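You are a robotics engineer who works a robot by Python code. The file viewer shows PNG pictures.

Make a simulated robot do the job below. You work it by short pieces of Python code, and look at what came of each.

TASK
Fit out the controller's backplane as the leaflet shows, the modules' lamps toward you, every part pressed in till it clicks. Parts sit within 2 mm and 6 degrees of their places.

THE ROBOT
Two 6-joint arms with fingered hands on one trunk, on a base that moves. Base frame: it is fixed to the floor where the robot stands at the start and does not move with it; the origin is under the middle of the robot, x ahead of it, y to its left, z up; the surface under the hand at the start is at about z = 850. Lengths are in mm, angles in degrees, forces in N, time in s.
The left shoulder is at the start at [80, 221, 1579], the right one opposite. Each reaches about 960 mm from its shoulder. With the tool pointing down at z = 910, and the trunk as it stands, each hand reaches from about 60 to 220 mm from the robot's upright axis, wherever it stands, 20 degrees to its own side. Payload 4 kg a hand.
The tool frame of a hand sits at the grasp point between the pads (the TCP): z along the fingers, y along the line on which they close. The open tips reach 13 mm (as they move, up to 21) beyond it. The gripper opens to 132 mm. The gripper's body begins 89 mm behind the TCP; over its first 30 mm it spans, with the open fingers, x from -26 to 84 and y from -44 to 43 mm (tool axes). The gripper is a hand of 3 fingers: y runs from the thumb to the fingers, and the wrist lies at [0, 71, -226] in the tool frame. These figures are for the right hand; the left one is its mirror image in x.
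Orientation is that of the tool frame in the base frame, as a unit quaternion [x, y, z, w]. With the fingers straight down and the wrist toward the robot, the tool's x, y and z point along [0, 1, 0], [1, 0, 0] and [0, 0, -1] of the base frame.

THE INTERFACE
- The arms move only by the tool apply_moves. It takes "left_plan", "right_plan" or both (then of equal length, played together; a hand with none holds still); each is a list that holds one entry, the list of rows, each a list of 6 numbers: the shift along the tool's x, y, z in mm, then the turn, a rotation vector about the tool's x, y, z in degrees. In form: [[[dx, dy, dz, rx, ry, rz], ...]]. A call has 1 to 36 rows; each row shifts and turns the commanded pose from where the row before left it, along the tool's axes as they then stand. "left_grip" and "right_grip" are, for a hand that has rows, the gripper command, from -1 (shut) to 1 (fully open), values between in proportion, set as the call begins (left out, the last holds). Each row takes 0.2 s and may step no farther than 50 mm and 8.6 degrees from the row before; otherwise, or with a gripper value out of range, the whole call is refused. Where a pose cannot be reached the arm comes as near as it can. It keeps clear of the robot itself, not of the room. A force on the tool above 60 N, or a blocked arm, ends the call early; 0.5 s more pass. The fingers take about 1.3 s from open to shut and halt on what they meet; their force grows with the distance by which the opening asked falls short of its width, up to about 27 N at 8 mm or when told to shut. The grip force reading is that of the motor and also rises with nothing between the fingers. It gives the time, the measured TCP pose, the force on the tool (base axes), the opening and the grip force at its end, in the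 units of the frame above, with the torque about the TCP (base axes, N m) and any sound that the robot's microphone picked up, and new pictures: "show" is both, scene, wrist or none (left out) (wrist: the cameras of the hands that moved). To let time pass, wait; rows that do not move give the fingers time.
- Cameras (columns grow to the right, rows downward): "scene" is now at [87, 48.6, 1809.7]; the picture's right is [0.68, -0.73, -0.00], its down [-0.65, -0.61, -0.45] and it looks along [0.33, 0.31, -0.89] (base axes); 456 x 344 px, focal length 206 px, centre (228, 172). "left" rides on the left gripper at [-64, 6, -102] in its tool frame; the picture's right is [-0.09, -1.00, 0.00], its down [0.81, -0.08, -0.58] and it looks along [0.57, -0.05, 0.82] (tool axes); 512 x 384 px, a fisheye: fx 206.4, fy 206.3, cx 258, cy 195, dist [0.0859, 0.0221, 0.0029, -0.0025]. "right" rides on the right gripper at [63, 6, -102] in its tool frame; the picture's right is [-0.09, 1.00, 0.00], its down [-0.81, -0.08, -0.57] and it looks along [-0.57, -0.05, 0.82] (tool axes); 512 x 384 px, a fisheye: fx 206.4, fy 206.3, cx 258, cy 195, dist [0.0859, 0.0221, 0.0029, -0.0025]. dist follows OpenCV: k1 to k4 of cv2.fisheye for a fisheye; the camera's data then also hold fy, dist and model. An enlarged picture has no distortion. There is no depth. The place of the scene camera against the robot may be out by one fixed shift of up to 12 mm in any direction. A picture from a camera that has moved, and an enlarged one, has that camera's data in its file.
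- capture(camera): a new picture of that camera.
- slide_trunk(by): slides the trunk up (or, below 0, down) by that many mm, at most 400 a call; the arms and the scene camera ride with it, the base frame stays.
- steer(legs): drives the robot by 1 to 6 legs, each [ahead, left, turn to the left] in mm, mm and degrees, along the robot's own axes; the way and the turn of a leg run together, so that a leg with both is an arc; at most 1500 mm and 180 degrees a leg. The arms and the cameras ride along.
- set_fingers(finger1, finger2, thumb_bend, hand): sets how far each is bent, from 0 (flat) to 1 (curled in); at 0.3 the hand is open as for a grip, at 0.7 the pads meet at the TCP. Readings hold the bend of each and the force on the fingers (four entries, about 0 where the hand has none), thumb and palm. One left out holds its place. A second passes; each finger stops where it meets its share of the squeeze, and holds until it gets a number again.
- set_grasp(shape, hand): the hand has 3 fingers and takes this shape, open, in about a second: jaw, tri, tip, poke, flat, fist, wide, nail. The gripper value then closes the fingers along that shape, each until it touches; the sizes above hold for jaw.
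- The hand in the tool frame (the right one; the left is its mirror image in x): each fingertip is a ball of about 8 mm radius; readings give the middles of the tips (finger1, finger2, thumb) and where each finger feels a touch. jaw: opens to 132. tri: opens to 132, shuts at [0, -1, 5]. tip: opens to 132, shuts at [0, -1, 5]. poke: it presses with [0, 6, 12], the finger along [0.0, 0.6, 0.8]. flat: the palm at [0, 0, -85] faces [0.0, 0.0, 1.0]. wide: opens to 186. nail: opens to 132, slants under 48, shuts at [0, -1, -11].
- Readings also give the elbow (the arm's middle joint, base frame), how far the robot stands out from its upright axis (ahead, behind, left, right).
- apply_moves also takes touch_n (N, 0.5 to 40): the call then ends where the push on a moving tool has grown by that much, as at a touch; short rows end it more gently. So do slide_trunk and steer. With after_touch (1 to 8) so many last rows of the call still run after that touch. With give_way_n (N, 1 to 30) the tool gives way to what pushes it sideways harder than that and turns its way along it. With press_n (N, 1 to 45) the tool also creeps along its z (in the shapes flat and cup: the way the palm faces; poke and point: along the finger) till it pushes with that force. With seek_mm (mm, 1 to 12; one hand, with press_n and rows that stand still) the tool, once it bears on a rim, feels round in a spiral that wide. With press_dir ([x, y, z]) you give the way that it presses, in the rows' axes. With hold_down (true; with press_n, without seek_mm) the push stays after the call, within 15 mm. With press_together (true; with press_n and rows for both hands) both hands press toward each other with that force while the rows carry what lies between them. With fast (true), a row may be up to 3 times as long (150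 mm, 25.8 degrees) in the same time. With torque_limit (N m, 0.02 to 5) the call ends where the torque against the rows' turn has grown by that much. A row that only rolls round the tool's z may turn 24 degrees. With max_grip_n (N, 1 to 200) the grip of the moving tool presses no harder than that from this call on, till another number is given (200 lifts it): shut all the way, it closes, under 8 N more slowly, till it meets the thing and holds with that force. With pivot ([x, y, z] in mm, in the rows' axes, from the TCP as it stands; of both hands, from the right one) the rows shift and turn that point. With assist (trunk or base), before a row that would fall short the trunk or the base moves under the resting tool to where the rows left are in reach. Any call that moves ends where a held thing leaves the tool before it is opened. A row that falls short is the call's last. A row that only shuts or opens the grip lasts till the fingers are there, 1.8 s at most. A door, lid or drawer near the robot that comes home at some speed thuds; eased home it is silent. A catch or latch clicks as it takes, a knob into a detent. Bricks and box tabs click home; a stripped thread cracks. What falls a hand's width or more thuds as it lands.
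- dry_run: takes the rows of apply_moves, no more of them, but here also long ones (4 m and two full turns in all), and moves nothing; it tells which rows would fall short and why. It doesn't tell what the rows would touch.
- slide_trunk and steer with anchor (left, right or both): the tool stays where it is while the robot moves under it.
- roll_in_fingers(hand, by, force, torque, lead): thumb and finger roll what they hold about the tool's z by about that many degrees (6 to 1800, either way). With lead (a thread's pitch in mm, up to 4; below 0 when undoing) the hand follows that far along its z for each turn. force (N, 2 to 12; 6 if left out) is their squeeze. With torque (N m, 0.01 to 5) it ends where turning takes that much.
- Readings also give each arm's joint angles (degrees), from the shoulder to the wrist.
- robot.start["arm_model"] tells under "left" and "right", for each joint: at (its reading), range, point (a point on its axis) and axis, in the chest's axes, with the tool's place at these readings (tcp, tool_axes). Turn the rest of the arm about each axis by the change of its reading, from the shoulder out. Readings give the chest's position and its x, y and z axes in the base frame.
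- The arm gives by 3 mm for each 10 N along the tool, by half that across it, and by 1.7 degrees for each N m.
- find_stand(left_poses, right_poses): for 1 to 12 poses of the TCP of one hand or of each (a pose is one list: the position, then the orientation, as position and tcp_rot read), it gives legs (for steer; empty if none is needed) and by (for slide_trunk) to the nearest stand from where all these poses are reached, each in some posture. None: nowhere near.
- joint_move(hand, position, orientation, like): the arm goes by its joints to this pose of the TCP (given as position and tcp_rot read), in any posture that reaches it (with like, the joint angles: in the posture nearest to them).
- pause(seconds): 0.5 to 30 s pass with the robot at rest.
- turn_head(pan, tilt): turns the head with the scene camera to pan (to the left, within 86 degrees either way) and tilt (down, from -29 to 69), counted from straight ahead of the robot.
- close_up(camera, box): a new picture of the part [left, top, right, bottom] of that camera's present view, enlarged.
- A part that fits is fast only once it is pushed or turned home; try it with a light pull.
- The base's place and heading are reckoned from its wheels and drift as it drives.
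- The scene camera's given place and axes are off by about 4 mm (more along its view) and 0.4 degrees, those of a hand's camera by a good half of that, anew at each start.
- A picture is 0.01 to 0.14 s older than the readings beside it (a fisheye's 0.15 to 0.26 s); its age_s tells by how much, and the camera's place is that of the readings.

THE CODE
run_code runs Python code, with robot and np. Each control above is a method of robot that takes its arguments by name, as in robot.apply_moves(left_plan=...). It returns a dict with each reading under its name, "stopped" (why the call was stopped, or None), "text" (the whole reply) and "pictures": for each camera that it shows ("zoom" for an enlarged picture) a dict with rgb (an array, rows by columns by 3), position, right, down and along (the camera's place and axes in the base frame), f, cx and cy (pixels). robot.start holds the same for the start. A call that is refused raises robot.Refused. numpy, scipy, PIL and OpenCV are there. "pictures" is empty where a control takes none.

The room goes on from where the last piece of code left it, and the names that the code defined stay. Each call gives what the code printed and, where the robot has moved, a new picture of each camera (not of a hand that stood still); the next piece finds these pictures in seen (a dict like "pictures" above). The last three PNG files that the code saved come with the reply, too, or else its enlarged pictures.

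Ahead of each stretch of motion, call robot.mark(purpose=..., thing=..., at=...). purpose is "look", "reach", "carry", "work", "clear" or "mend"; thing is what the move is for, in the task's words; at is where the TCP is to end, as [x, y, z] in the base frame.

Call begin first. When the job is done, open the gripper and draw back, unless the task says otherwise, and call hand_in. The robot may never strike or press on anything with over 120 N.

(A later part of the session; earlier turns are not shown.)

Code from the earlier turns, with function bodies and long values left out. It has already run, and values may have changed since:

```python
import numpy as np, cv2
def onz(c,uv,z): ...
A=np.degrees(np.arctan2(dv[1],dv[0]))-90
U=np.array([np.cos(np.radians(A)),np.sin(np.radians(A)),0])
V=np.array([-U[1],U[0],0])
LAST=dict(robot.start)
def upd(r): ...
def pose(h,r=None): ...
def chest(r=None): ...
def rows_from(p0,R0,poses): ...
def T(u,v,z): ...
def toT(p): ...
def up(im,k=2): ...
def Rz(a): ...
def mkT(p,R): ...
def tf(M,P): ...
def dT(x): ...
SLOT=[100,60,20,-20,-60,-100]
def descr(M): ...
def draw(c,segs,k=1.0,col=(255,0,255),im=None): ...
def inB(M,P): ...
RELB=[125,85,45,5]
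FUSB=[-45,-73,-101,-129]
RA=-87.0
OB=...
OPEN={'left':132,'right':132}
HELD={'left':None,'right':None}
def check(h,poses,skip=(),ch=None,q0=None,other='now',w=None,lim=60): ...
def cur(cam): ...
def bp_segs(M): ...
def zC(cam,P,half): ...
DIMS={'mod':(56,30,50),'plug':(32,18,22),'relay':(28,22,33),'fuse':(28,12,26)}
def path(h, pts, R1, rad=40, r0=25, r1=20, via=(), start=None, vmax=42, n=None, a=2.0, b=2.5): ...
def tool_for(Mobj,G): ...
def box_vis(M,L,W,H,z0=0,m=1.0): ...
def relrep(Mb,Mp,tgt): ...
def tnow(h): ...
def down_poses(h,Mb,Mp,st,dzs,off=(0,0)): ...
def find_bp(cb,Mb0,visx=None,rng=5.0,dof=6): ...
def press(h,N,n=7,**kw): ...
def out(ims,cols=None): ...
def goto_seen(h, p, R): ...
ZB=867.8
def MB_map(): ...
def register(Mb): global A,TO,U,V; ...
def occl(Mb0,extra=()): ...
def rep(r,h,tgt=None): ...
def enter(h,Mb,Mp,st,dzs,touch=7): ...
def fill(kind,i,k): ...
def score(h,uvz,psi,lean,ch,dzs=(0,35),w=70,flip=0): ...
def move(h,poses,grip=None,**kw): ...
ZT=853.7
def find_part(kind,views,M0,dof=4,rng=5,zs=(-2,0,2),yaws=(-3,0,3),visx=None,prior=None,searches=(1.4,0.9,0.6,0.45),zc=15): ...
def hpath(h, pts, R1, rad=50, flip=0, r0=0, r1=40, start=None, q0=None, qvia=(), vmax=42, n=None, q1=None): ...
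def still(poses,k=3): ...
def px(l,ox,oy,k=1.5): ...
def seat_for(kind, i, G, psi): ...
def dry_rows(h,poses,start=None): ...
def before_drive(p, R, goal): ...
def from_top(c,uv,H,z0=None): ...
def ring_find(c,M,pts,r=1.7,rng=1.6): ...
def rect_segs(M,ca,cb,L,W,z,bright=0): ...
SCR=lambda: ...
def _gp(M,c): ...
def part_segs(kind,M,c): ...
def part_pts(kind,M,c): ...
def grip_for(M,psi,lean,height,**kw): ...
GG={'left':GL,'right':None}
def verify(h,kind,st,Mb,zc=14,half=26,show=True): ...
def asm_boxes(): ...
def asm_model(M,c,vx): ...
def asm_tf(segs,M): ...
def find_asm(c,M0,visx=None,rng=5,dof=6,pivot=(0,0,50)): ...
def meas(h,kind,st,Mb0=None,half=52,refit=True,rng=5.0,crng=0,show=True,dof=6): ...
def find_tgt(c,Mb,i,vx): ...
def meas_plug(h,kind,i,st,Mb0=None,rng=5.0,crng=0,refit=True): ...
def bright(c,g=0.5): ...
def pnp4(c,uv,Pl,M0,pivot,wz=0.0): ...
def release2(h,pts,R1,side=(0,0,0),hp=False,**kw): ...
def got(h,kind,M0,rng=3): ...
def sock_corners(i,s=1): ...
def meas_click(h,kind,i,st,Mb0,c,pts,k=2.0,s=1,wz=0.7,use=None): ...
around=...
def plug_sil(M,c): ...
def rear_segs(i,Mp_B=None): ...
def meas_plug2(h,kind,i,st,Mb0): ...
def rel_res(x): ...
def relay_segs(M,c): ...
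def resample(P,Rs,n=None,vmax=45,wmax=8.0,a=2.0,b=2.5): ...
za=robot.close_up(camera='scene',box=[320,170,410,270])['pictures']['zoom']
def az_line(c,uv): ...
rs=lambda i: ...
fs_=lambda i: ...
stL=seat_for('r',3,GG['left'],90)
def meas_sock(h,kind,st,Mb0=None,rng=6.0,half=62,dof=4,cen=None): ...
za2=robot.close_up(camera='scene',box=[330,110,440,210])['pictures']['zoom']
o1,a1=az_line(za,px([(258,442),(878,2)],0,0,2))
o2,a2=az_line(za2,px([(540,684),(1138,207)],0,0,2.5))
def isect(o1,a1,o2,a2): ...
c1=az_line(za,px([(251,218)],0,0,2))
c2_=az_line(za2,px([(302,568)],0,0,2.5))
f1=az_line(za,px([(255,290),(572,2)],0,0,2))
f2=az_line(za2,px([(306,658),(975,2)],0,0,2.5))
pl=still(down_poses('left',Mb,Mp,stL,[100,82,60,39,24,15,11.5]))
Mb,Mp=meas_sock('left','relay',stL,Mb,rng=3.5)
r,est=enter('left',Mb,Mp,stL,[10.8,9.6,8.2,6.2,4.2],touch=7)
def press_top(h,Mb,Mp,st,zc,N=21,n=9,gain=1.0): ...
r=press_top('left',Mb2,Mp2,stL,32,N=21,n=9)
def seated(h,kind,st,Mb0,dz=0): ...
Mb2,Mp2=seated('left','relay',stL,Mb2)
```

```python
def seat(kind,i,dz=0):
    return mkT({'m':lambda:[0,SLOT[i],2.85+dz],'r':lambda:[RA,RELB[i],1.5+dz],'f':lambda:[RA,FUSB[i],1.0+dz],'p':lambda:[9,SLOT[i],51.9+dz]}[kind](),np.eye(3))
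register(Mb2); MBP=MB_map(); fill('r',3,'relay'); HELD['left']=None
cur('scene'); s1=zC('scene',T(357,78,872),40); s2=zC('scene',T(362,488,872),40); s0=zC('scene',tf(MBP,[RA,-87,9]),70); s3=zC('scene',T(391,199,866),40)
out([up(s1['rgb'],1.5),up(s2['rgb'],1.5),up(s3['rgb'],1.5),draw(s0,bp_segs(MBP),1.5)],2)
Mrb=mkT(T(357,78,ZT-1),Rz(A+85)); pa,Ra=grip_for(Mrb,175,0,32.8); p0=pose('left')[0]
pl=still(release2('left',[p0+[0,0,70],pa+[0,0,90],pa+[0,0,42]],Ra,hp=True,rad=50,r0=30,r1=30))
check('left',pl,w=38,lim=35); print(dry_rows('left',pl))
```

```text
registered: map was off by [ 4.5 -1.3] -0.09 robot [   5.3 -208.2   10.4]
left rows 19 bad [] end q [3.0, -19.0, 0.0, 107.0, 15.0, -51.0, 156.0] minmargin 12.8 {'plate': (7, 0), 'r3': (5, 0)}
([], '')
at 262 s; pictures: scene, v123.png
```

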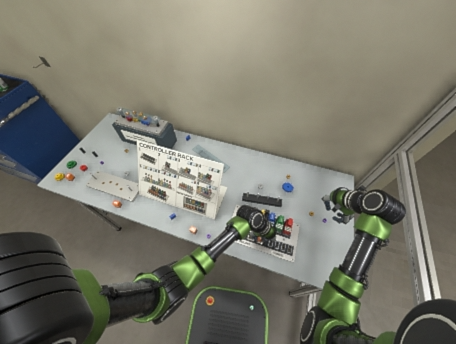

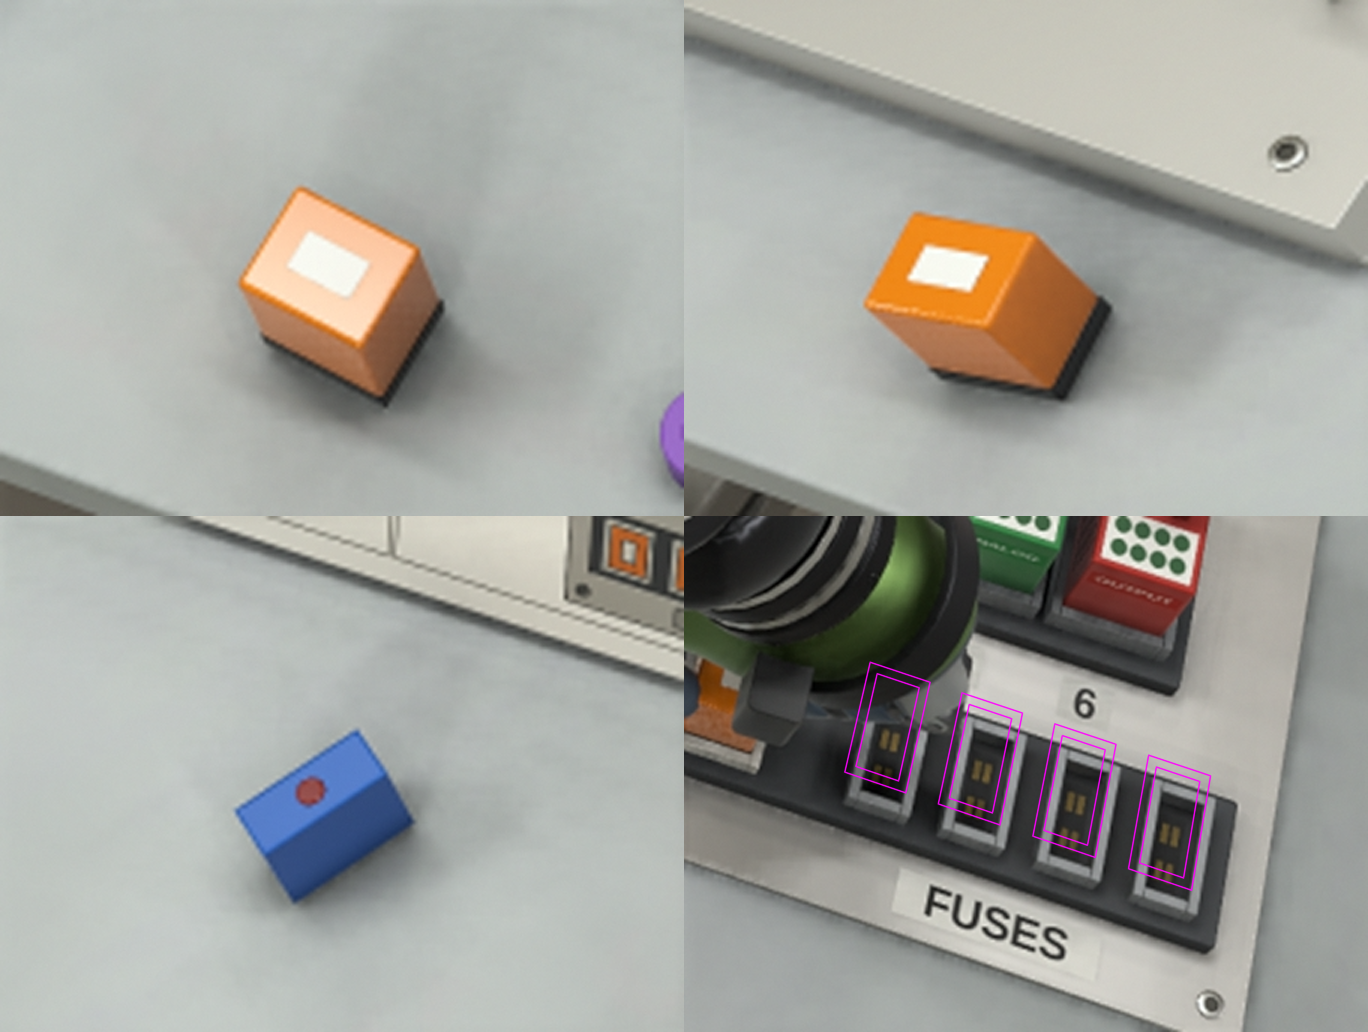

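```python
d=onz(s0,px([(1148,756)],684,516,1.5),ZB+9.5)[0]-onz(s0,px([(1151,777)],684,516,1.5),ZB+9.5)[0]; SOFF=np.r_[d[:2],0]; print('scene offset',(d@U).round(1),(d@V).round(1))
def shifted(M,d): M=M.copy(); M[:3,3]+=d; return M
Mrb=shifted(from_top(s1,px([(299,185),(420,248),(360,349),(239,283)],0,0,1.5),37.5),SOFF+[0,0,-1])
Mrc=shifted(from_top(s2,px([(915,211),(1036,232),(990,327),(863,304)],684,0,1.5),37.5),SOFF+[0,0,-1])
Mb1f=shifted(from_top(s3,px([(235,810),(358,730),(386,772),(262,851)],0,516,1.5),27),SOFF+[0,0,-1]); print(descr(Mrb),descr(Mrc),descr(Mb1f))
pa,Ra=grip_for(Mrb,175,0,32.8)
pl=still(release2('left',[p0+[0,0,70],pa+[0,0,90],pa+[0,0,36]],Ra,hp=True,rad=50,r0=30,r1=30))
robot.mark(purpose='reach',thing='second relay',at=pa.tolist())
r=move('left',pl,grip=38)
Mrb,im=around('left','relay',Mrb,rng=6); out([im])
```

```text
scene offset 5.8 1.8
top size [27.2, 21.5]
top size [27.4, 21.4]
top size [27.7, 11.1]
([355.5, 76.17, 852.7], [-98.72, 0.0, 0.0]) ([355.82, 489.64, 852.7], [-81.87, 0.0, 0.0]) ([387.13, 199.56, 852.7], [-34.29, 0.0, 0.0])
left t=266.0 stop=None uvz=[355.2, 79.2, 926.7] F=[-0.6, -0.7, -0.3] w=38.9 q=[4, -19, 0, 107, 18, -52, 150] chest=1571.6 err=[-0.1, 3.0, 0.7]
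  >> left_mean force: [0.03, 0.21, -0.16]
fit [(347, 0)] med 0.051 inl 1.0
([354.93, 77.07, 853.38], [-98.21, 0.0, 0.0])
tips in part [[-16.0, -27.3, 70.1], [8.1, -27.7, 69.0], [-2.6, 27.0, 70.9]]
at 266 s; pictures: scene, left, v124.png
```

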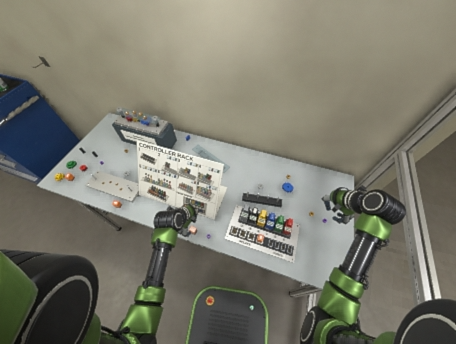

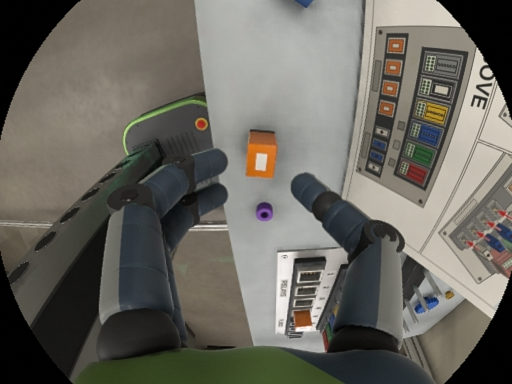

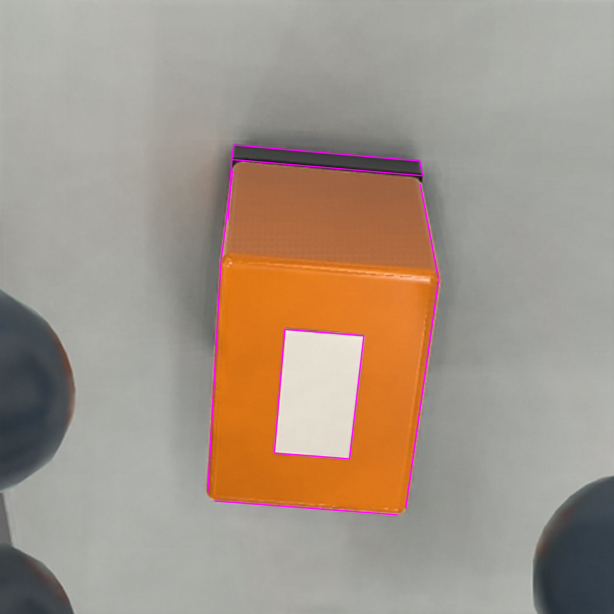

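```python
def pick(h,kind,M,psi,lean,height,w=None,bias=(0,0),n=4):
    pa,Ra=grip_for(M,psi,lean,height); pa1,Ra1=goto_seen(h,pa,Ra); pa1=pa1+U*bias[0]+V*bias[1]
    r=move(h,still(path(h,[pa1+[0,0,18],pa1],Ra1,r0=0,r1=12,rad=8,n=n),2),grip=w)
    if r['stopped']: return None
    M2,im=around(h,kind,M,rng=3.5); pa,Ra=grip_for(M2,psi,lean,height); pa1,Ra1=goto_seen(h,pa,Ra); d=pa1-pose(h)[0]; print('last step',d.round(1))
    if np.linalg.norm(d)>4.5: out([im]); return None
    r=move(h,[(pa1,Ra1)]*4,grip=0); OPEN[h]=r[h+'_grip_width']; out([im,got(h,kind,M2)]); return M2
M2=pick('left','relay',Mrb,175,0,33.0,bias=(0,1.0))
```

```text
left t=267.3 stop=None uvz=[353.8, 76.5, 891.7] F=[0.2, -0.3, 0.0] w=38.9 q=[4, -18, 0, 100, 20, -46, 148] chest=1571.6 err=[-1.3, -0.4, 2.1]
  >> left_mean force: [0.17, 0.04, -0.1]
fit [(380, 0)] med 0.073 inl 0.91
([353.94, 76.82, 852.74], [-98.21, 0.0, 0.0])
tips in part [[-12.9, -28.0, 33.4], [11.2, -28.2, 32.6], [-0.0, 26.4, 34.7]]
last step [ 1.1  0.2 -0.7]
left t=268.7 stop=None uvz=[353.7, 75.5, 890.0] F=[0.2, 0.4, 0.5] w=20.3 q=[3, -19, 0, 100, 20, -45, 149] chest=1571.5 err=[-1.1, -0.5, -1.0]
  >> left_mean force: [-0.08, 0.37, 0.18]
fit [(334, 0)] med 0.067 inl 0.99
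([353.09, 75.73, 853.04], [-97.66, -0.03, 0.87]) tips in part [[-11.5, -16.9, 32.2], [12.0, -16.9, 31.6], [0.3, 17.1, 33.9]] [5.2, 4.9, 0.0, 0.1, 10.1, 0.0] [[-11.6, 17.3, 5.0], [11.9, 17.2, 5.5], [0.0, -16.7, 2.8]]
at 269 s; pictures: scene, left, v125.png
```

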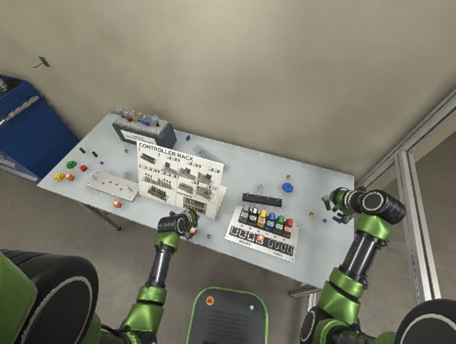

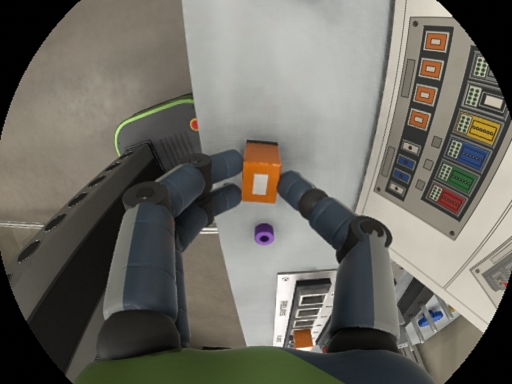

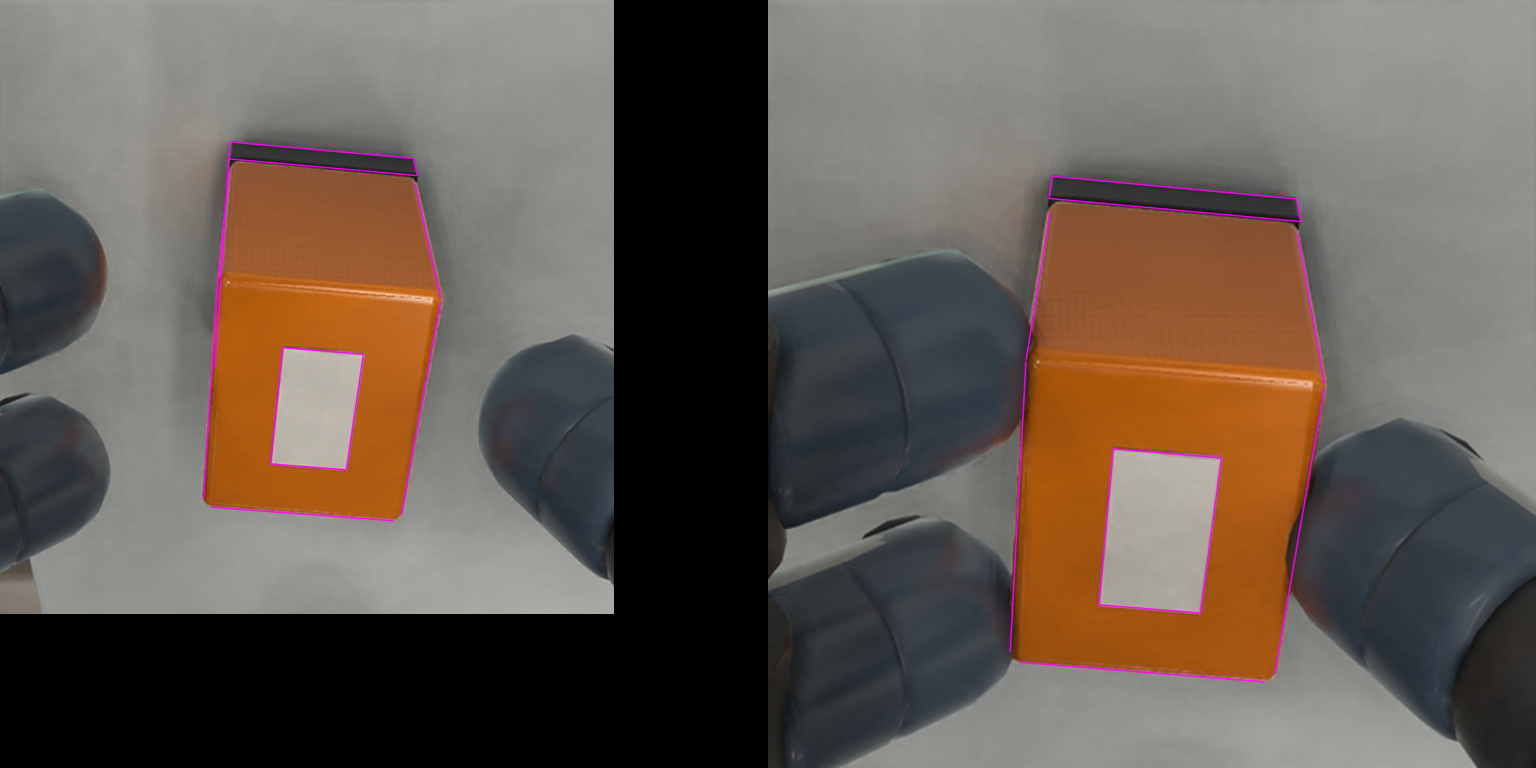

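```python
def carry_to(h,kind,i,psi,dz=13,lift=70,pre=50,vias=(),hp=True,run=True,**kw):
    st=seat_for(kind,i,GG[h],psi); p1,R1=tool_for(MBP@st@dT([0,0,dz,0,0,0]),GG[h]); p0=pose(h)[0]
    ps_=still((hpath if hp else path)(h,[p0+[0,0,lift]]+list(vias)+[p1+[0,0,pre],p1],R1,rad=45,r0=25,r1=35,**kw))
    check(h,ps_,lim=30); b=dry_rows(h,ps_) if len(ps_)<=36 else ([0],'long'); print(b)
    return st,ps_,not b[0]
stL,pl,ok=carry_to('left','r',2,90)
if ok:
    robot.mark(purpose='carry',thing='second relay',at=pl[-1][0].tolist())
    r=move('left',pl); Mb,Mp=meas_sock('left','relay',stL,rng=6,half=70)
    print(LAST['left_finger forces'],inB(GG['left'],np.array(LAST['left_fingertips'],float)).round(1).tolist())
```

```text
left rows 17 bad [] end q [-31.0, 3.0, 0.0, 84.0, 38.0, -75.0, 104.0] minmargin 12.3 {'plate': (-1, 13), 'table': (14, 0), 'r3': (6, 13)}
([], '')
left t=272.3 stop=None uvz=[414.1, -186.0, 919.8] F=[1.2, 0.8, -1.1] w=21.0 q=[-31, 3, 0, 84, 38, -75, 104] chest=1573.4 err=[-0.0, -0.8, 0.6]
  >> left_mean force: [-0.15, -0.11, -0.31]
fit [(322, 0)] med 0.048 inl 0.89
slip [-0.2  0.7 -1.4] 3.36
fit [(272, 14)] med 0.025 inl 1.0
bp ([500.21, -230.81, 865.1], [-0.54, 0.0, 0.0])
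part vs seat: da,db,dz [-1.17, 1.39, 16.43] roll,pitch,yaw [3.75, 0.33, -0.27]
[9.4, 9.8, 0.0, 0.0, 19.3, 0.0] [[-11.2, -16.2, 31.6], [12.3, -16.1, 31.2], [0.5, 16.8, 31.6]]
at 272 s; pictures: scene, left, v126.png
```

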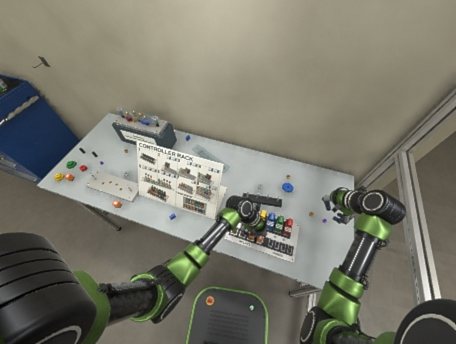

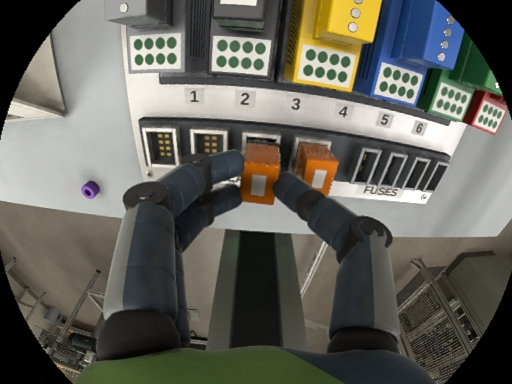

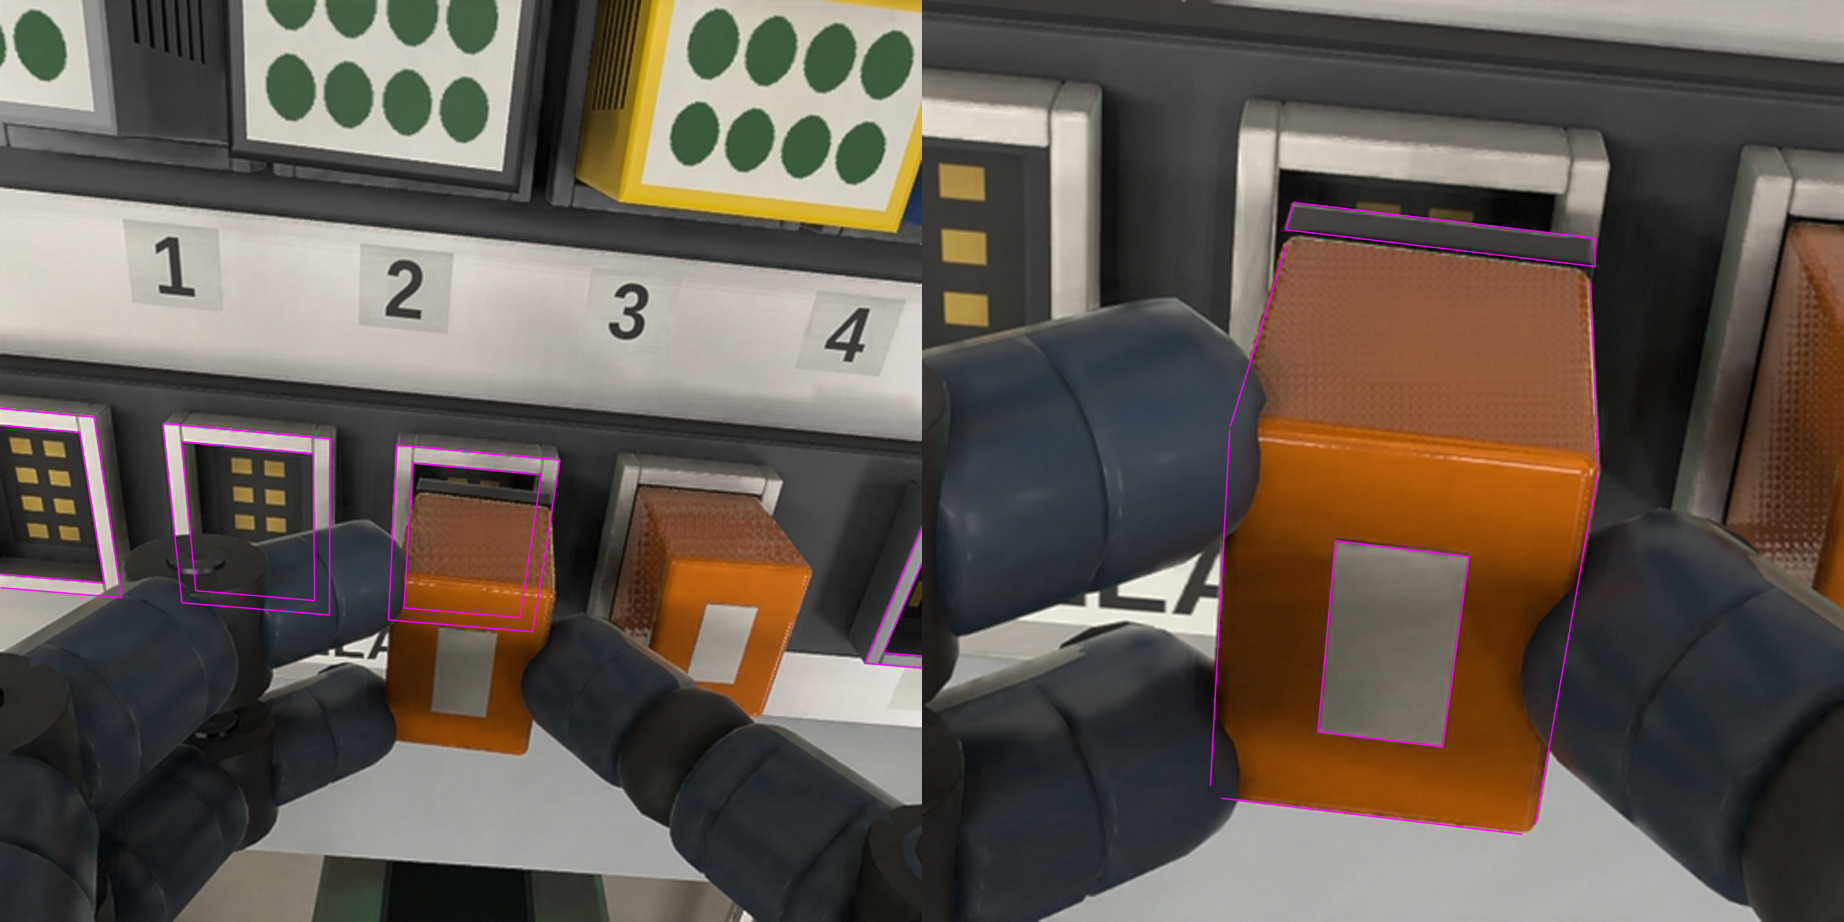

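```python
robot.mark(purpose='work',thing='second relay',at=(pose('left')[0]-[0,0,16]).tolist())
r,est=enter('left',Mb,Mp,stL,[13.5,10.5,8.3,6.5,4.8,3.3],touch=7); print(r['left_wrist_torque'])
Mb2,Mp2=meas_sock('left','relay',stL,Mb,rng=3.5)
E=np.linalg.inv(Mb2@stL)@Mp2
if abs(E[0,3])<0.75 and abs(E[1,3])<0.75 and E[2,3]<7:
    r=press_top('left',Mb2,Mp2,stL,32,N=21,n=9); Mb2,Mp2=seated('left','relay',stL,Mb2)
```

```text
left t=273.8 stop=None uvz=[412.9, -187.2, 908.4] F=[-0.1, -0.8, 3.6] w=21.0 q=[-34, 4, 0, 82, 34, -74, 106] chest=1573.5 err=[-0.2, -0.3, 1.7]
est dz 5.0
[-0.01, -0.02, 0.01]
fit [(310, 0)] med 0.036 inl 0.98
slip [-0.5  0.  -0.8] 1.01
fit [(184, 6)] med 0.031 inl 0.99
bp ([500.69, -229.38, 865.88], [-0.4, 0.0, 0.0])
part vs seat: da,db,dz [-0.95, 0.17, 7.76] roll,pitch,yaw [-0.19, 1.02, -0.39]
at 274 s; pictures: scene, left, v127.png
```

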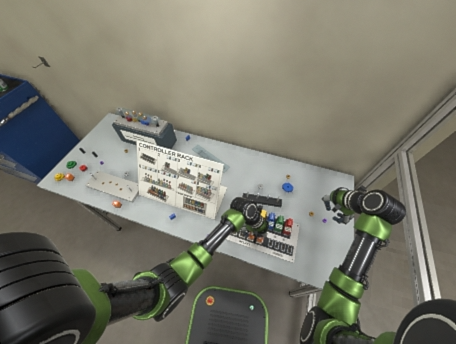

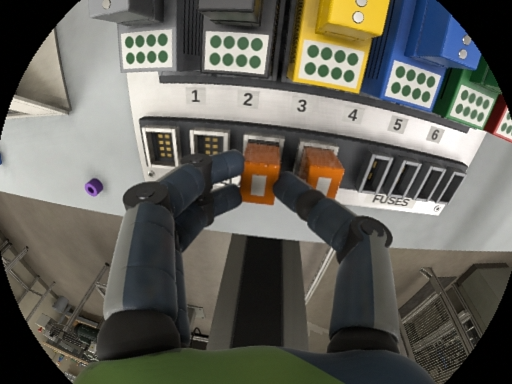

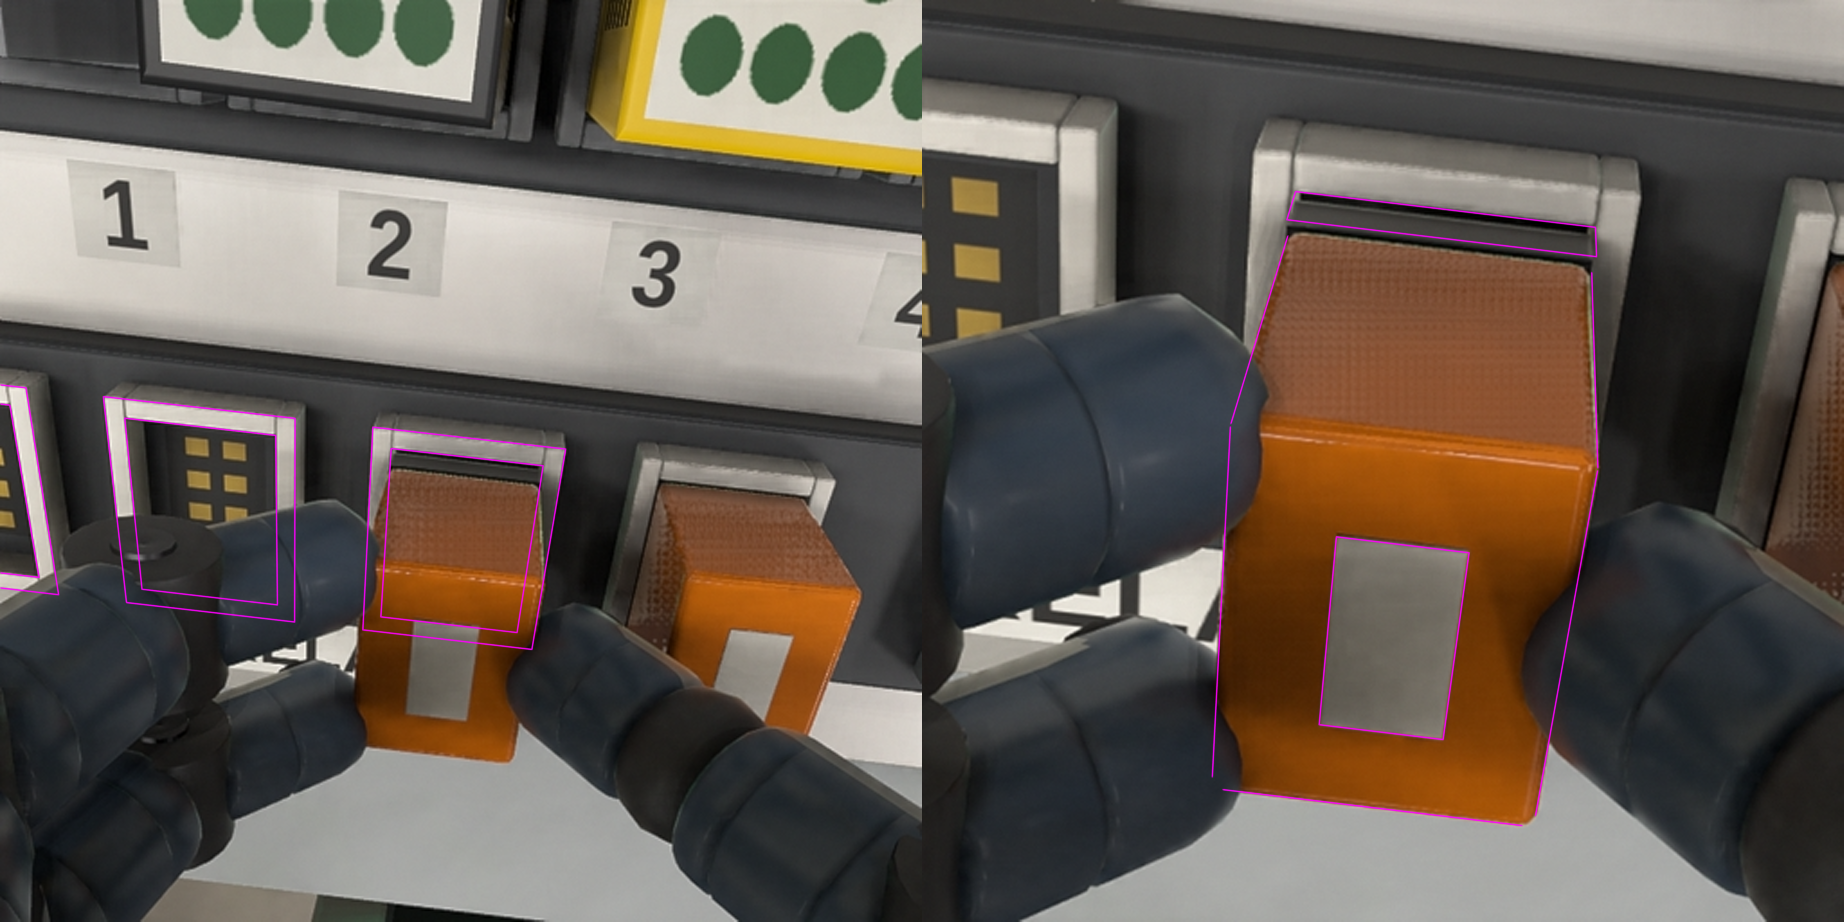

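```python
r=press('left',21,n=9); Mb2,Mp2=seated('left','relay',stL,Mb2)
```

```text
left t=275.8 stop=None uvz=[413.9, -187.4, 902.9] F=[-1.8, 1.7, 18.9] w=21.8 q=[-33, 4, 0, 80, 35, -73, 105] chest=1572.7
  >> left_mean force: [-1.25, 0.68, 15.17]
  >> heard: snap
fit [(172, 8)] med 0.026 inl 1.0
fit [(228, 0)] med 0.041 inl 0.97
part vs seat: da,db,dz [-1.11, -0.65, 1.88] roll,pitch,yaw [0.0, 0.0, -0.97]
[11.9, 12.3, 0.0, 0.0, 30.9, 0.0] [[-10.8, -16.6, 29.6], [13.9, -16.5, 29.6], [1.2, 17.3, 30.9]]
at 276 s; pictures: scene, left, v128.png
```

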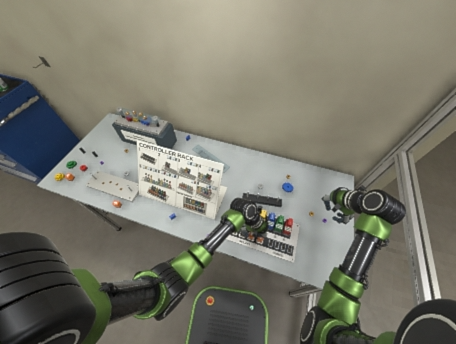

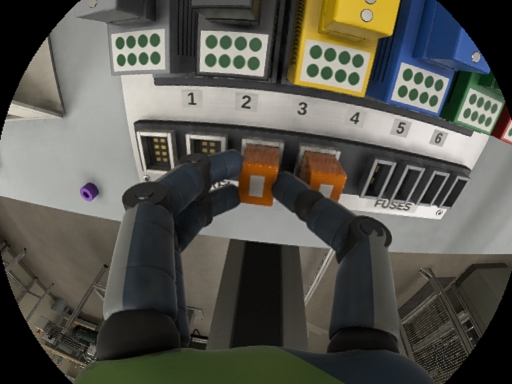

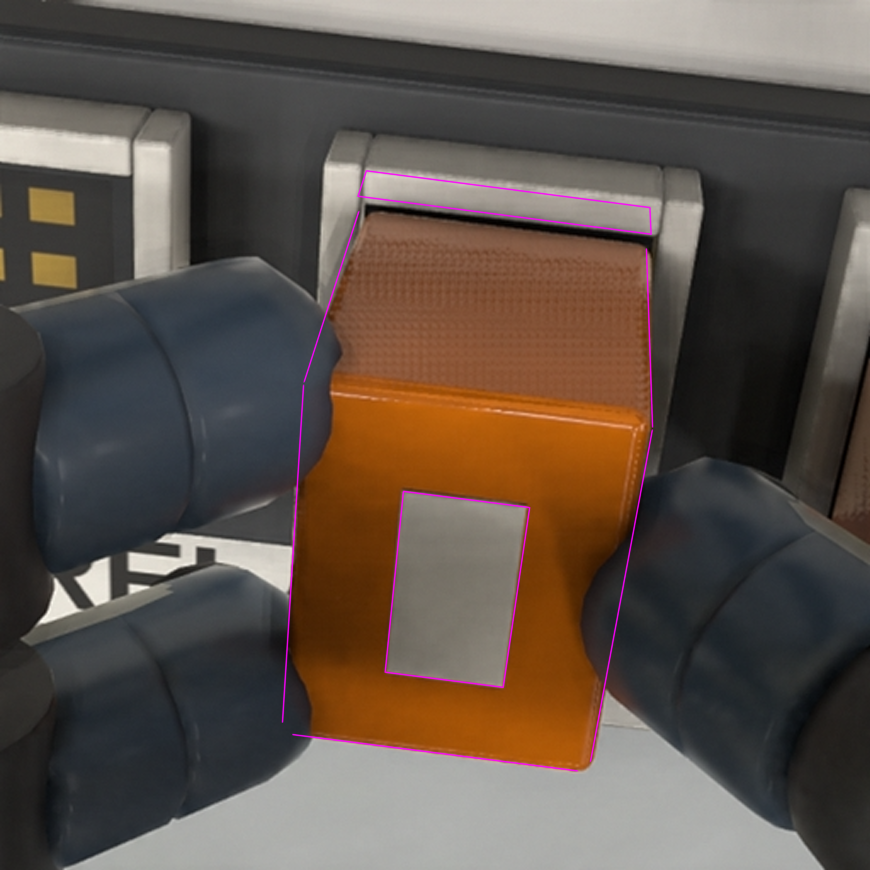

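```python
fill('r',2,'relay'); HELD['left']=None; OB['bf1']=(387,200,-34,28,12,881)
pa,Ra=grip_for(Mrc,188,0,33); p0=pose('left')[0]
for ln in (0,-4,4): print(ln,score('left',(356,490,886),188,ln,chest(),(0,45)))
pl=still(release2('left',[p0+[0,0,62],T(365,120,975),pa+[0,0,85],pa+[0,0,36]],Ra,side=(0,1.6),hp=True,rad=50,r0=35,r1=30))
check('left',pl,w=26,lim=45); b=dry_rows('left',pl); print(b)
if not b[0]:
    robot.mark(purpose='reach',thing='third relay',at=pa.tolist())
    r=move('left',pl,grip=26)
    Mrc2,im=around('left','relay',Mrc,rng=7); out([im])
```

```text
0 (np.float64(7.5161956828510865), array([ 50.8,  27.6,   0. ,  43.9,  40.4, -52.9, 107. ]))
-4 (np.float64(4.1248309340428095), array([ 51.9,  31.4,   0. ,  37.4,  43. , -54.4, 105.7]))
4 (np.float64(10.582521213558266), array([ 49.8,  24.5,   0. ,  48.9,  38. , -50.7, 107.7]))
left rows 25 bad [] end q [51.0, 24.0, 0.0, 56.0, 37.0, -59.0, 113.0] minmargin 8.6 {'plate': (7, 0), 'table': (35, 0), 'm0': (38, 0), 'm1': (37, 0), 'r3': (-6, 0), 'r2': (-1, 0)}
([], '')
left t=281.6 stop=None uvz=[352.3, 490.3, 930.5] F=[-0.3, -0.5, 0.3] w=26.6 q=[52, 22, 0, 60, 36, -61, 114] chest=1571.2 err=[-3.2, 0.7, 4.3]
  >> left_mean force: [-0.28, 0.13, -0.01]
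fit [(335, 0)] med 0.085 inl 1.0
([356.17, 488.92, 854.08], [-82.13, 0.0, 0.0])
tips in part [[-13.2, -23.7, 72.0], [10.1, -24.2, 71.1], [-1.8, 19.1, 72.9]]
at 282 s; pictures: scene, left, v129.png
```

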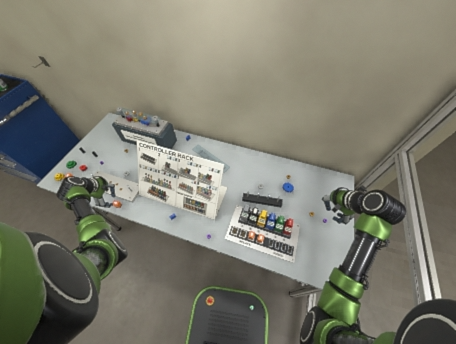

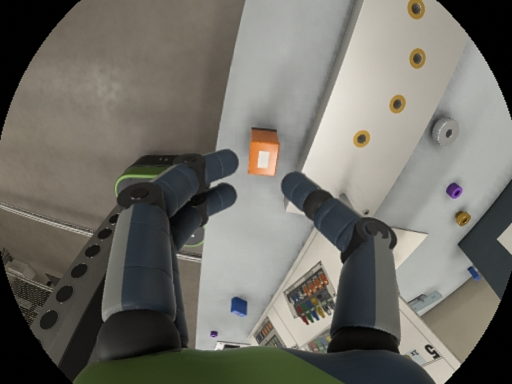

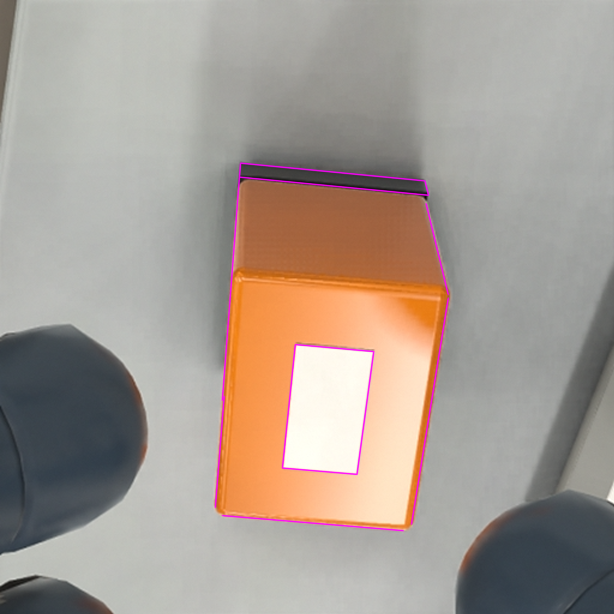

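```python
M2=pick('left','relay',Mrc2,188,0,33.2,w=38,bias=(-1.0,0),n=5)
```

```text
left t=283.0 stop=None uvz=[354.2, 489.3, 892.2] F=[-0.4, -0.2, -0.4] w=38.1 q=[51, 26, 0, 48, 40, -55, 108] chest=1571.2 err=[0.3, 0.9, 0.8]
  >> left_mean force: [0.08, 0.18, -0.24]
fit [(379, 0)] med 0.094 inl 0.95
([355.83, 490.88, 852.58], [-81.99, 0.0, 0.0])
tips in part [[-10.8, -29.0, 34.5], [13.1, -26.9, 33.7], [1.1, 26.9, 34.9]]
last step [-0.5  1.  -1.5]
left t=284.4 stop=None uvz=[355.4, 489.6, 891.6] F=[-0.2, -0.2, 0.2] w=19.9 q=[51, 26, 0, 48, 40, -54, 108] chest=1571.2 err=[1.0, -0.8, 0.9]
  >> left_mean force: [0.06, 0.27, 0.22]
fit [(321, 0)] med 0.067 inl 1.0
([357.49, 491.19, 854.03], [-82.68, 0.17, 1.98]) tips in part [[-12.1, -17.0, 33.1], [11.9, -17.1, 33.2], [-0.1, 16.4, 34.4]] [9.4, 8.3, 0.0, 0.0, 17.7, 0.0] [[-12.3, 17.6, 5.1], [11.7, 18.0, 5.0], [0.1, -15.6, 2.6]]
at 284 s; pictures: scene, left, v130.png
```

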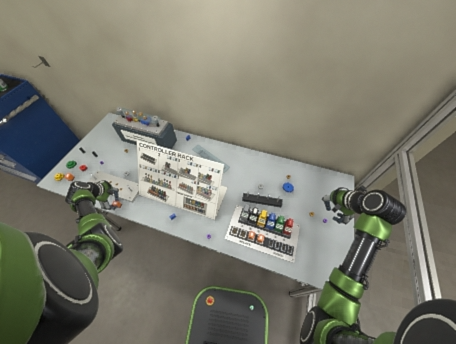

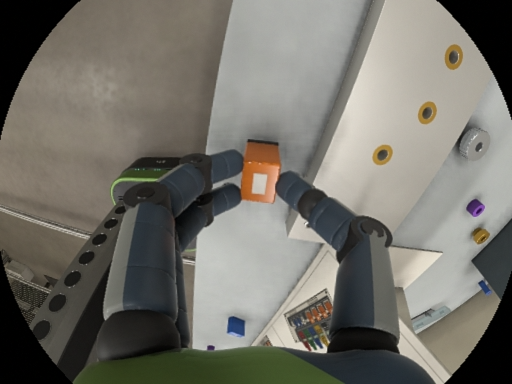

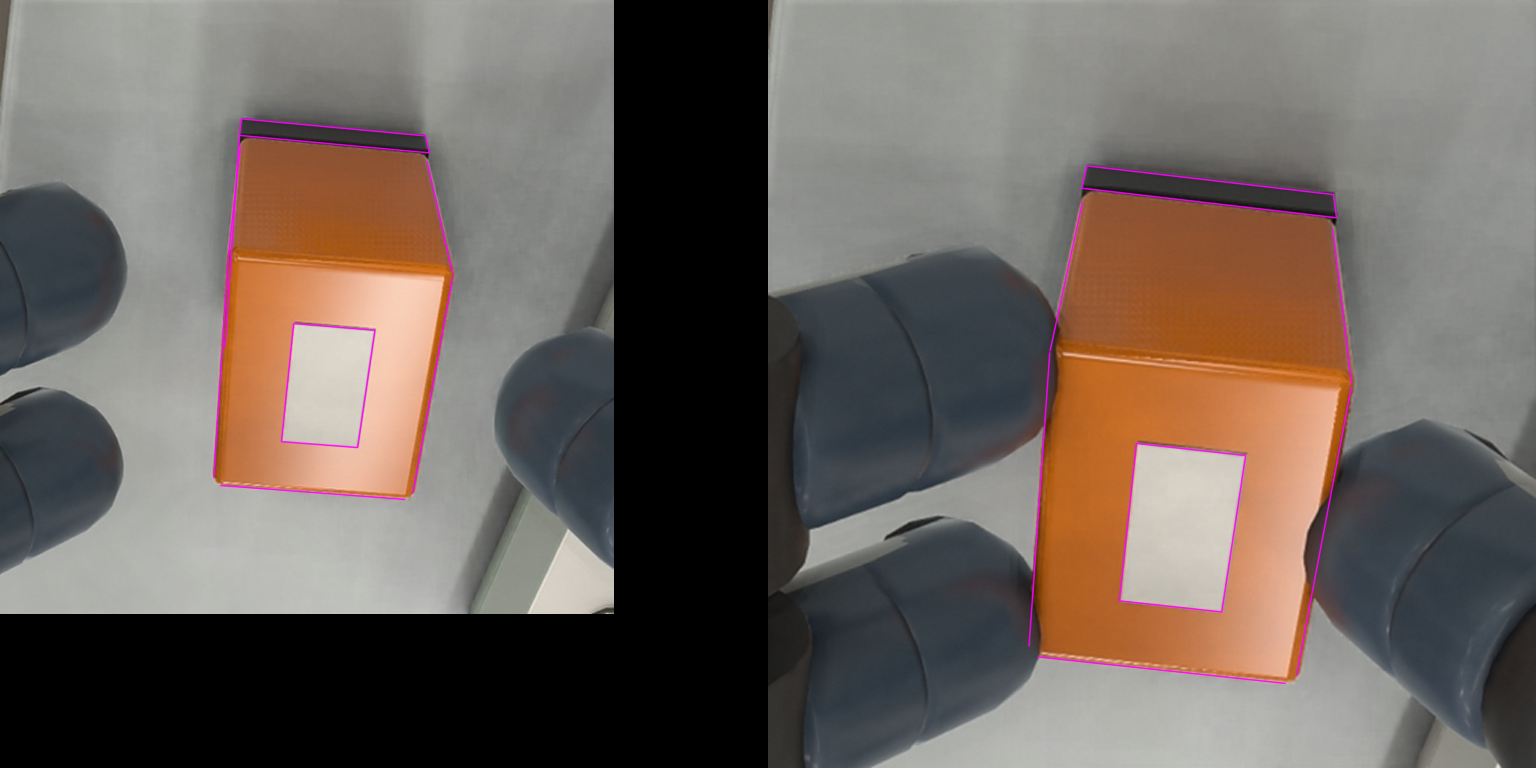

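```python
im=got('left','relay',M2,rng=2)
stL,pl,ok=carry_to('left','r',1,90,dz=11,lift=62,vias=[T(368,110,965)])
if ok:
    robot.mark(purpose='carry',thing='third relay',at=pl[-1][0].tolist())
    r=move('left',pl); Mb,Mp=meas_sock('left','relay',stL,rng=6,half=70)
    print(LAST['left_finger forces'],inB(GG['left'],np.array(LAST['left_fingertips'],float)).round(1).tolist())
```

```text
fit [(321, 0)] med 0.068 inl 1.0
([357.49, 491.19, 854.05], [-82.68, 0.16, 1.97]) tips in part [[-12.1, -17.0, 33.1], [11.9, -17.1, 33.2], [-0.1, 16.4, 34.4]] [9.4, 8.3, 0.0, 0.0, 17.7, 0.0] [[-12.3, 17.6, 5.1], [11.7, 18.0, 5.0], [0.1, -15.6, 2.6]]
left rows 22 bad [] end q [-26.0, 2.0, 0.0, 86.0, 37.0, -78.0, 101.0] minmargin 9.5 {'plate': (-3, 18), 'gplate': (29, 0), 'table': (15, 0), 'r2': (5, 18)}
([], '')
left t=289.7 stop=None uvz=[416.1, -146.6, 918.2] F=[0.9, 0.1, -0.2] w=19.0 q=[-27, 2, 0, 86, 37, -78, 102] chest=1572.5 err=[1.4, -0.9, 0.3]
  >> left_mean force: [-0.11, 0.04, -0.46]
fit [(308, 0)] med 0.048 inl 0.85
slip [-0.6  0.8 -1.1] 0.76
fit [(115, 5)] med 0.027 inl 0.99
bp ([501.22, -229.22, 865.74], [-0.39, 0.0, 0.0])
part vs seat: da,db,dz [-3.05, 1.53, 14.95] roll,pitch,yaw [0.67, -0.03, -0.47]
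[10.1, 10.6, 0.0, 0.1, 20.7, 0.0] [[-11.4, -16.3, 32.2], [13.0, -15.3, 32.5], [0.4, 17.2, 33.0]]
at 290 s; pictures: scene, left, v131.png
```

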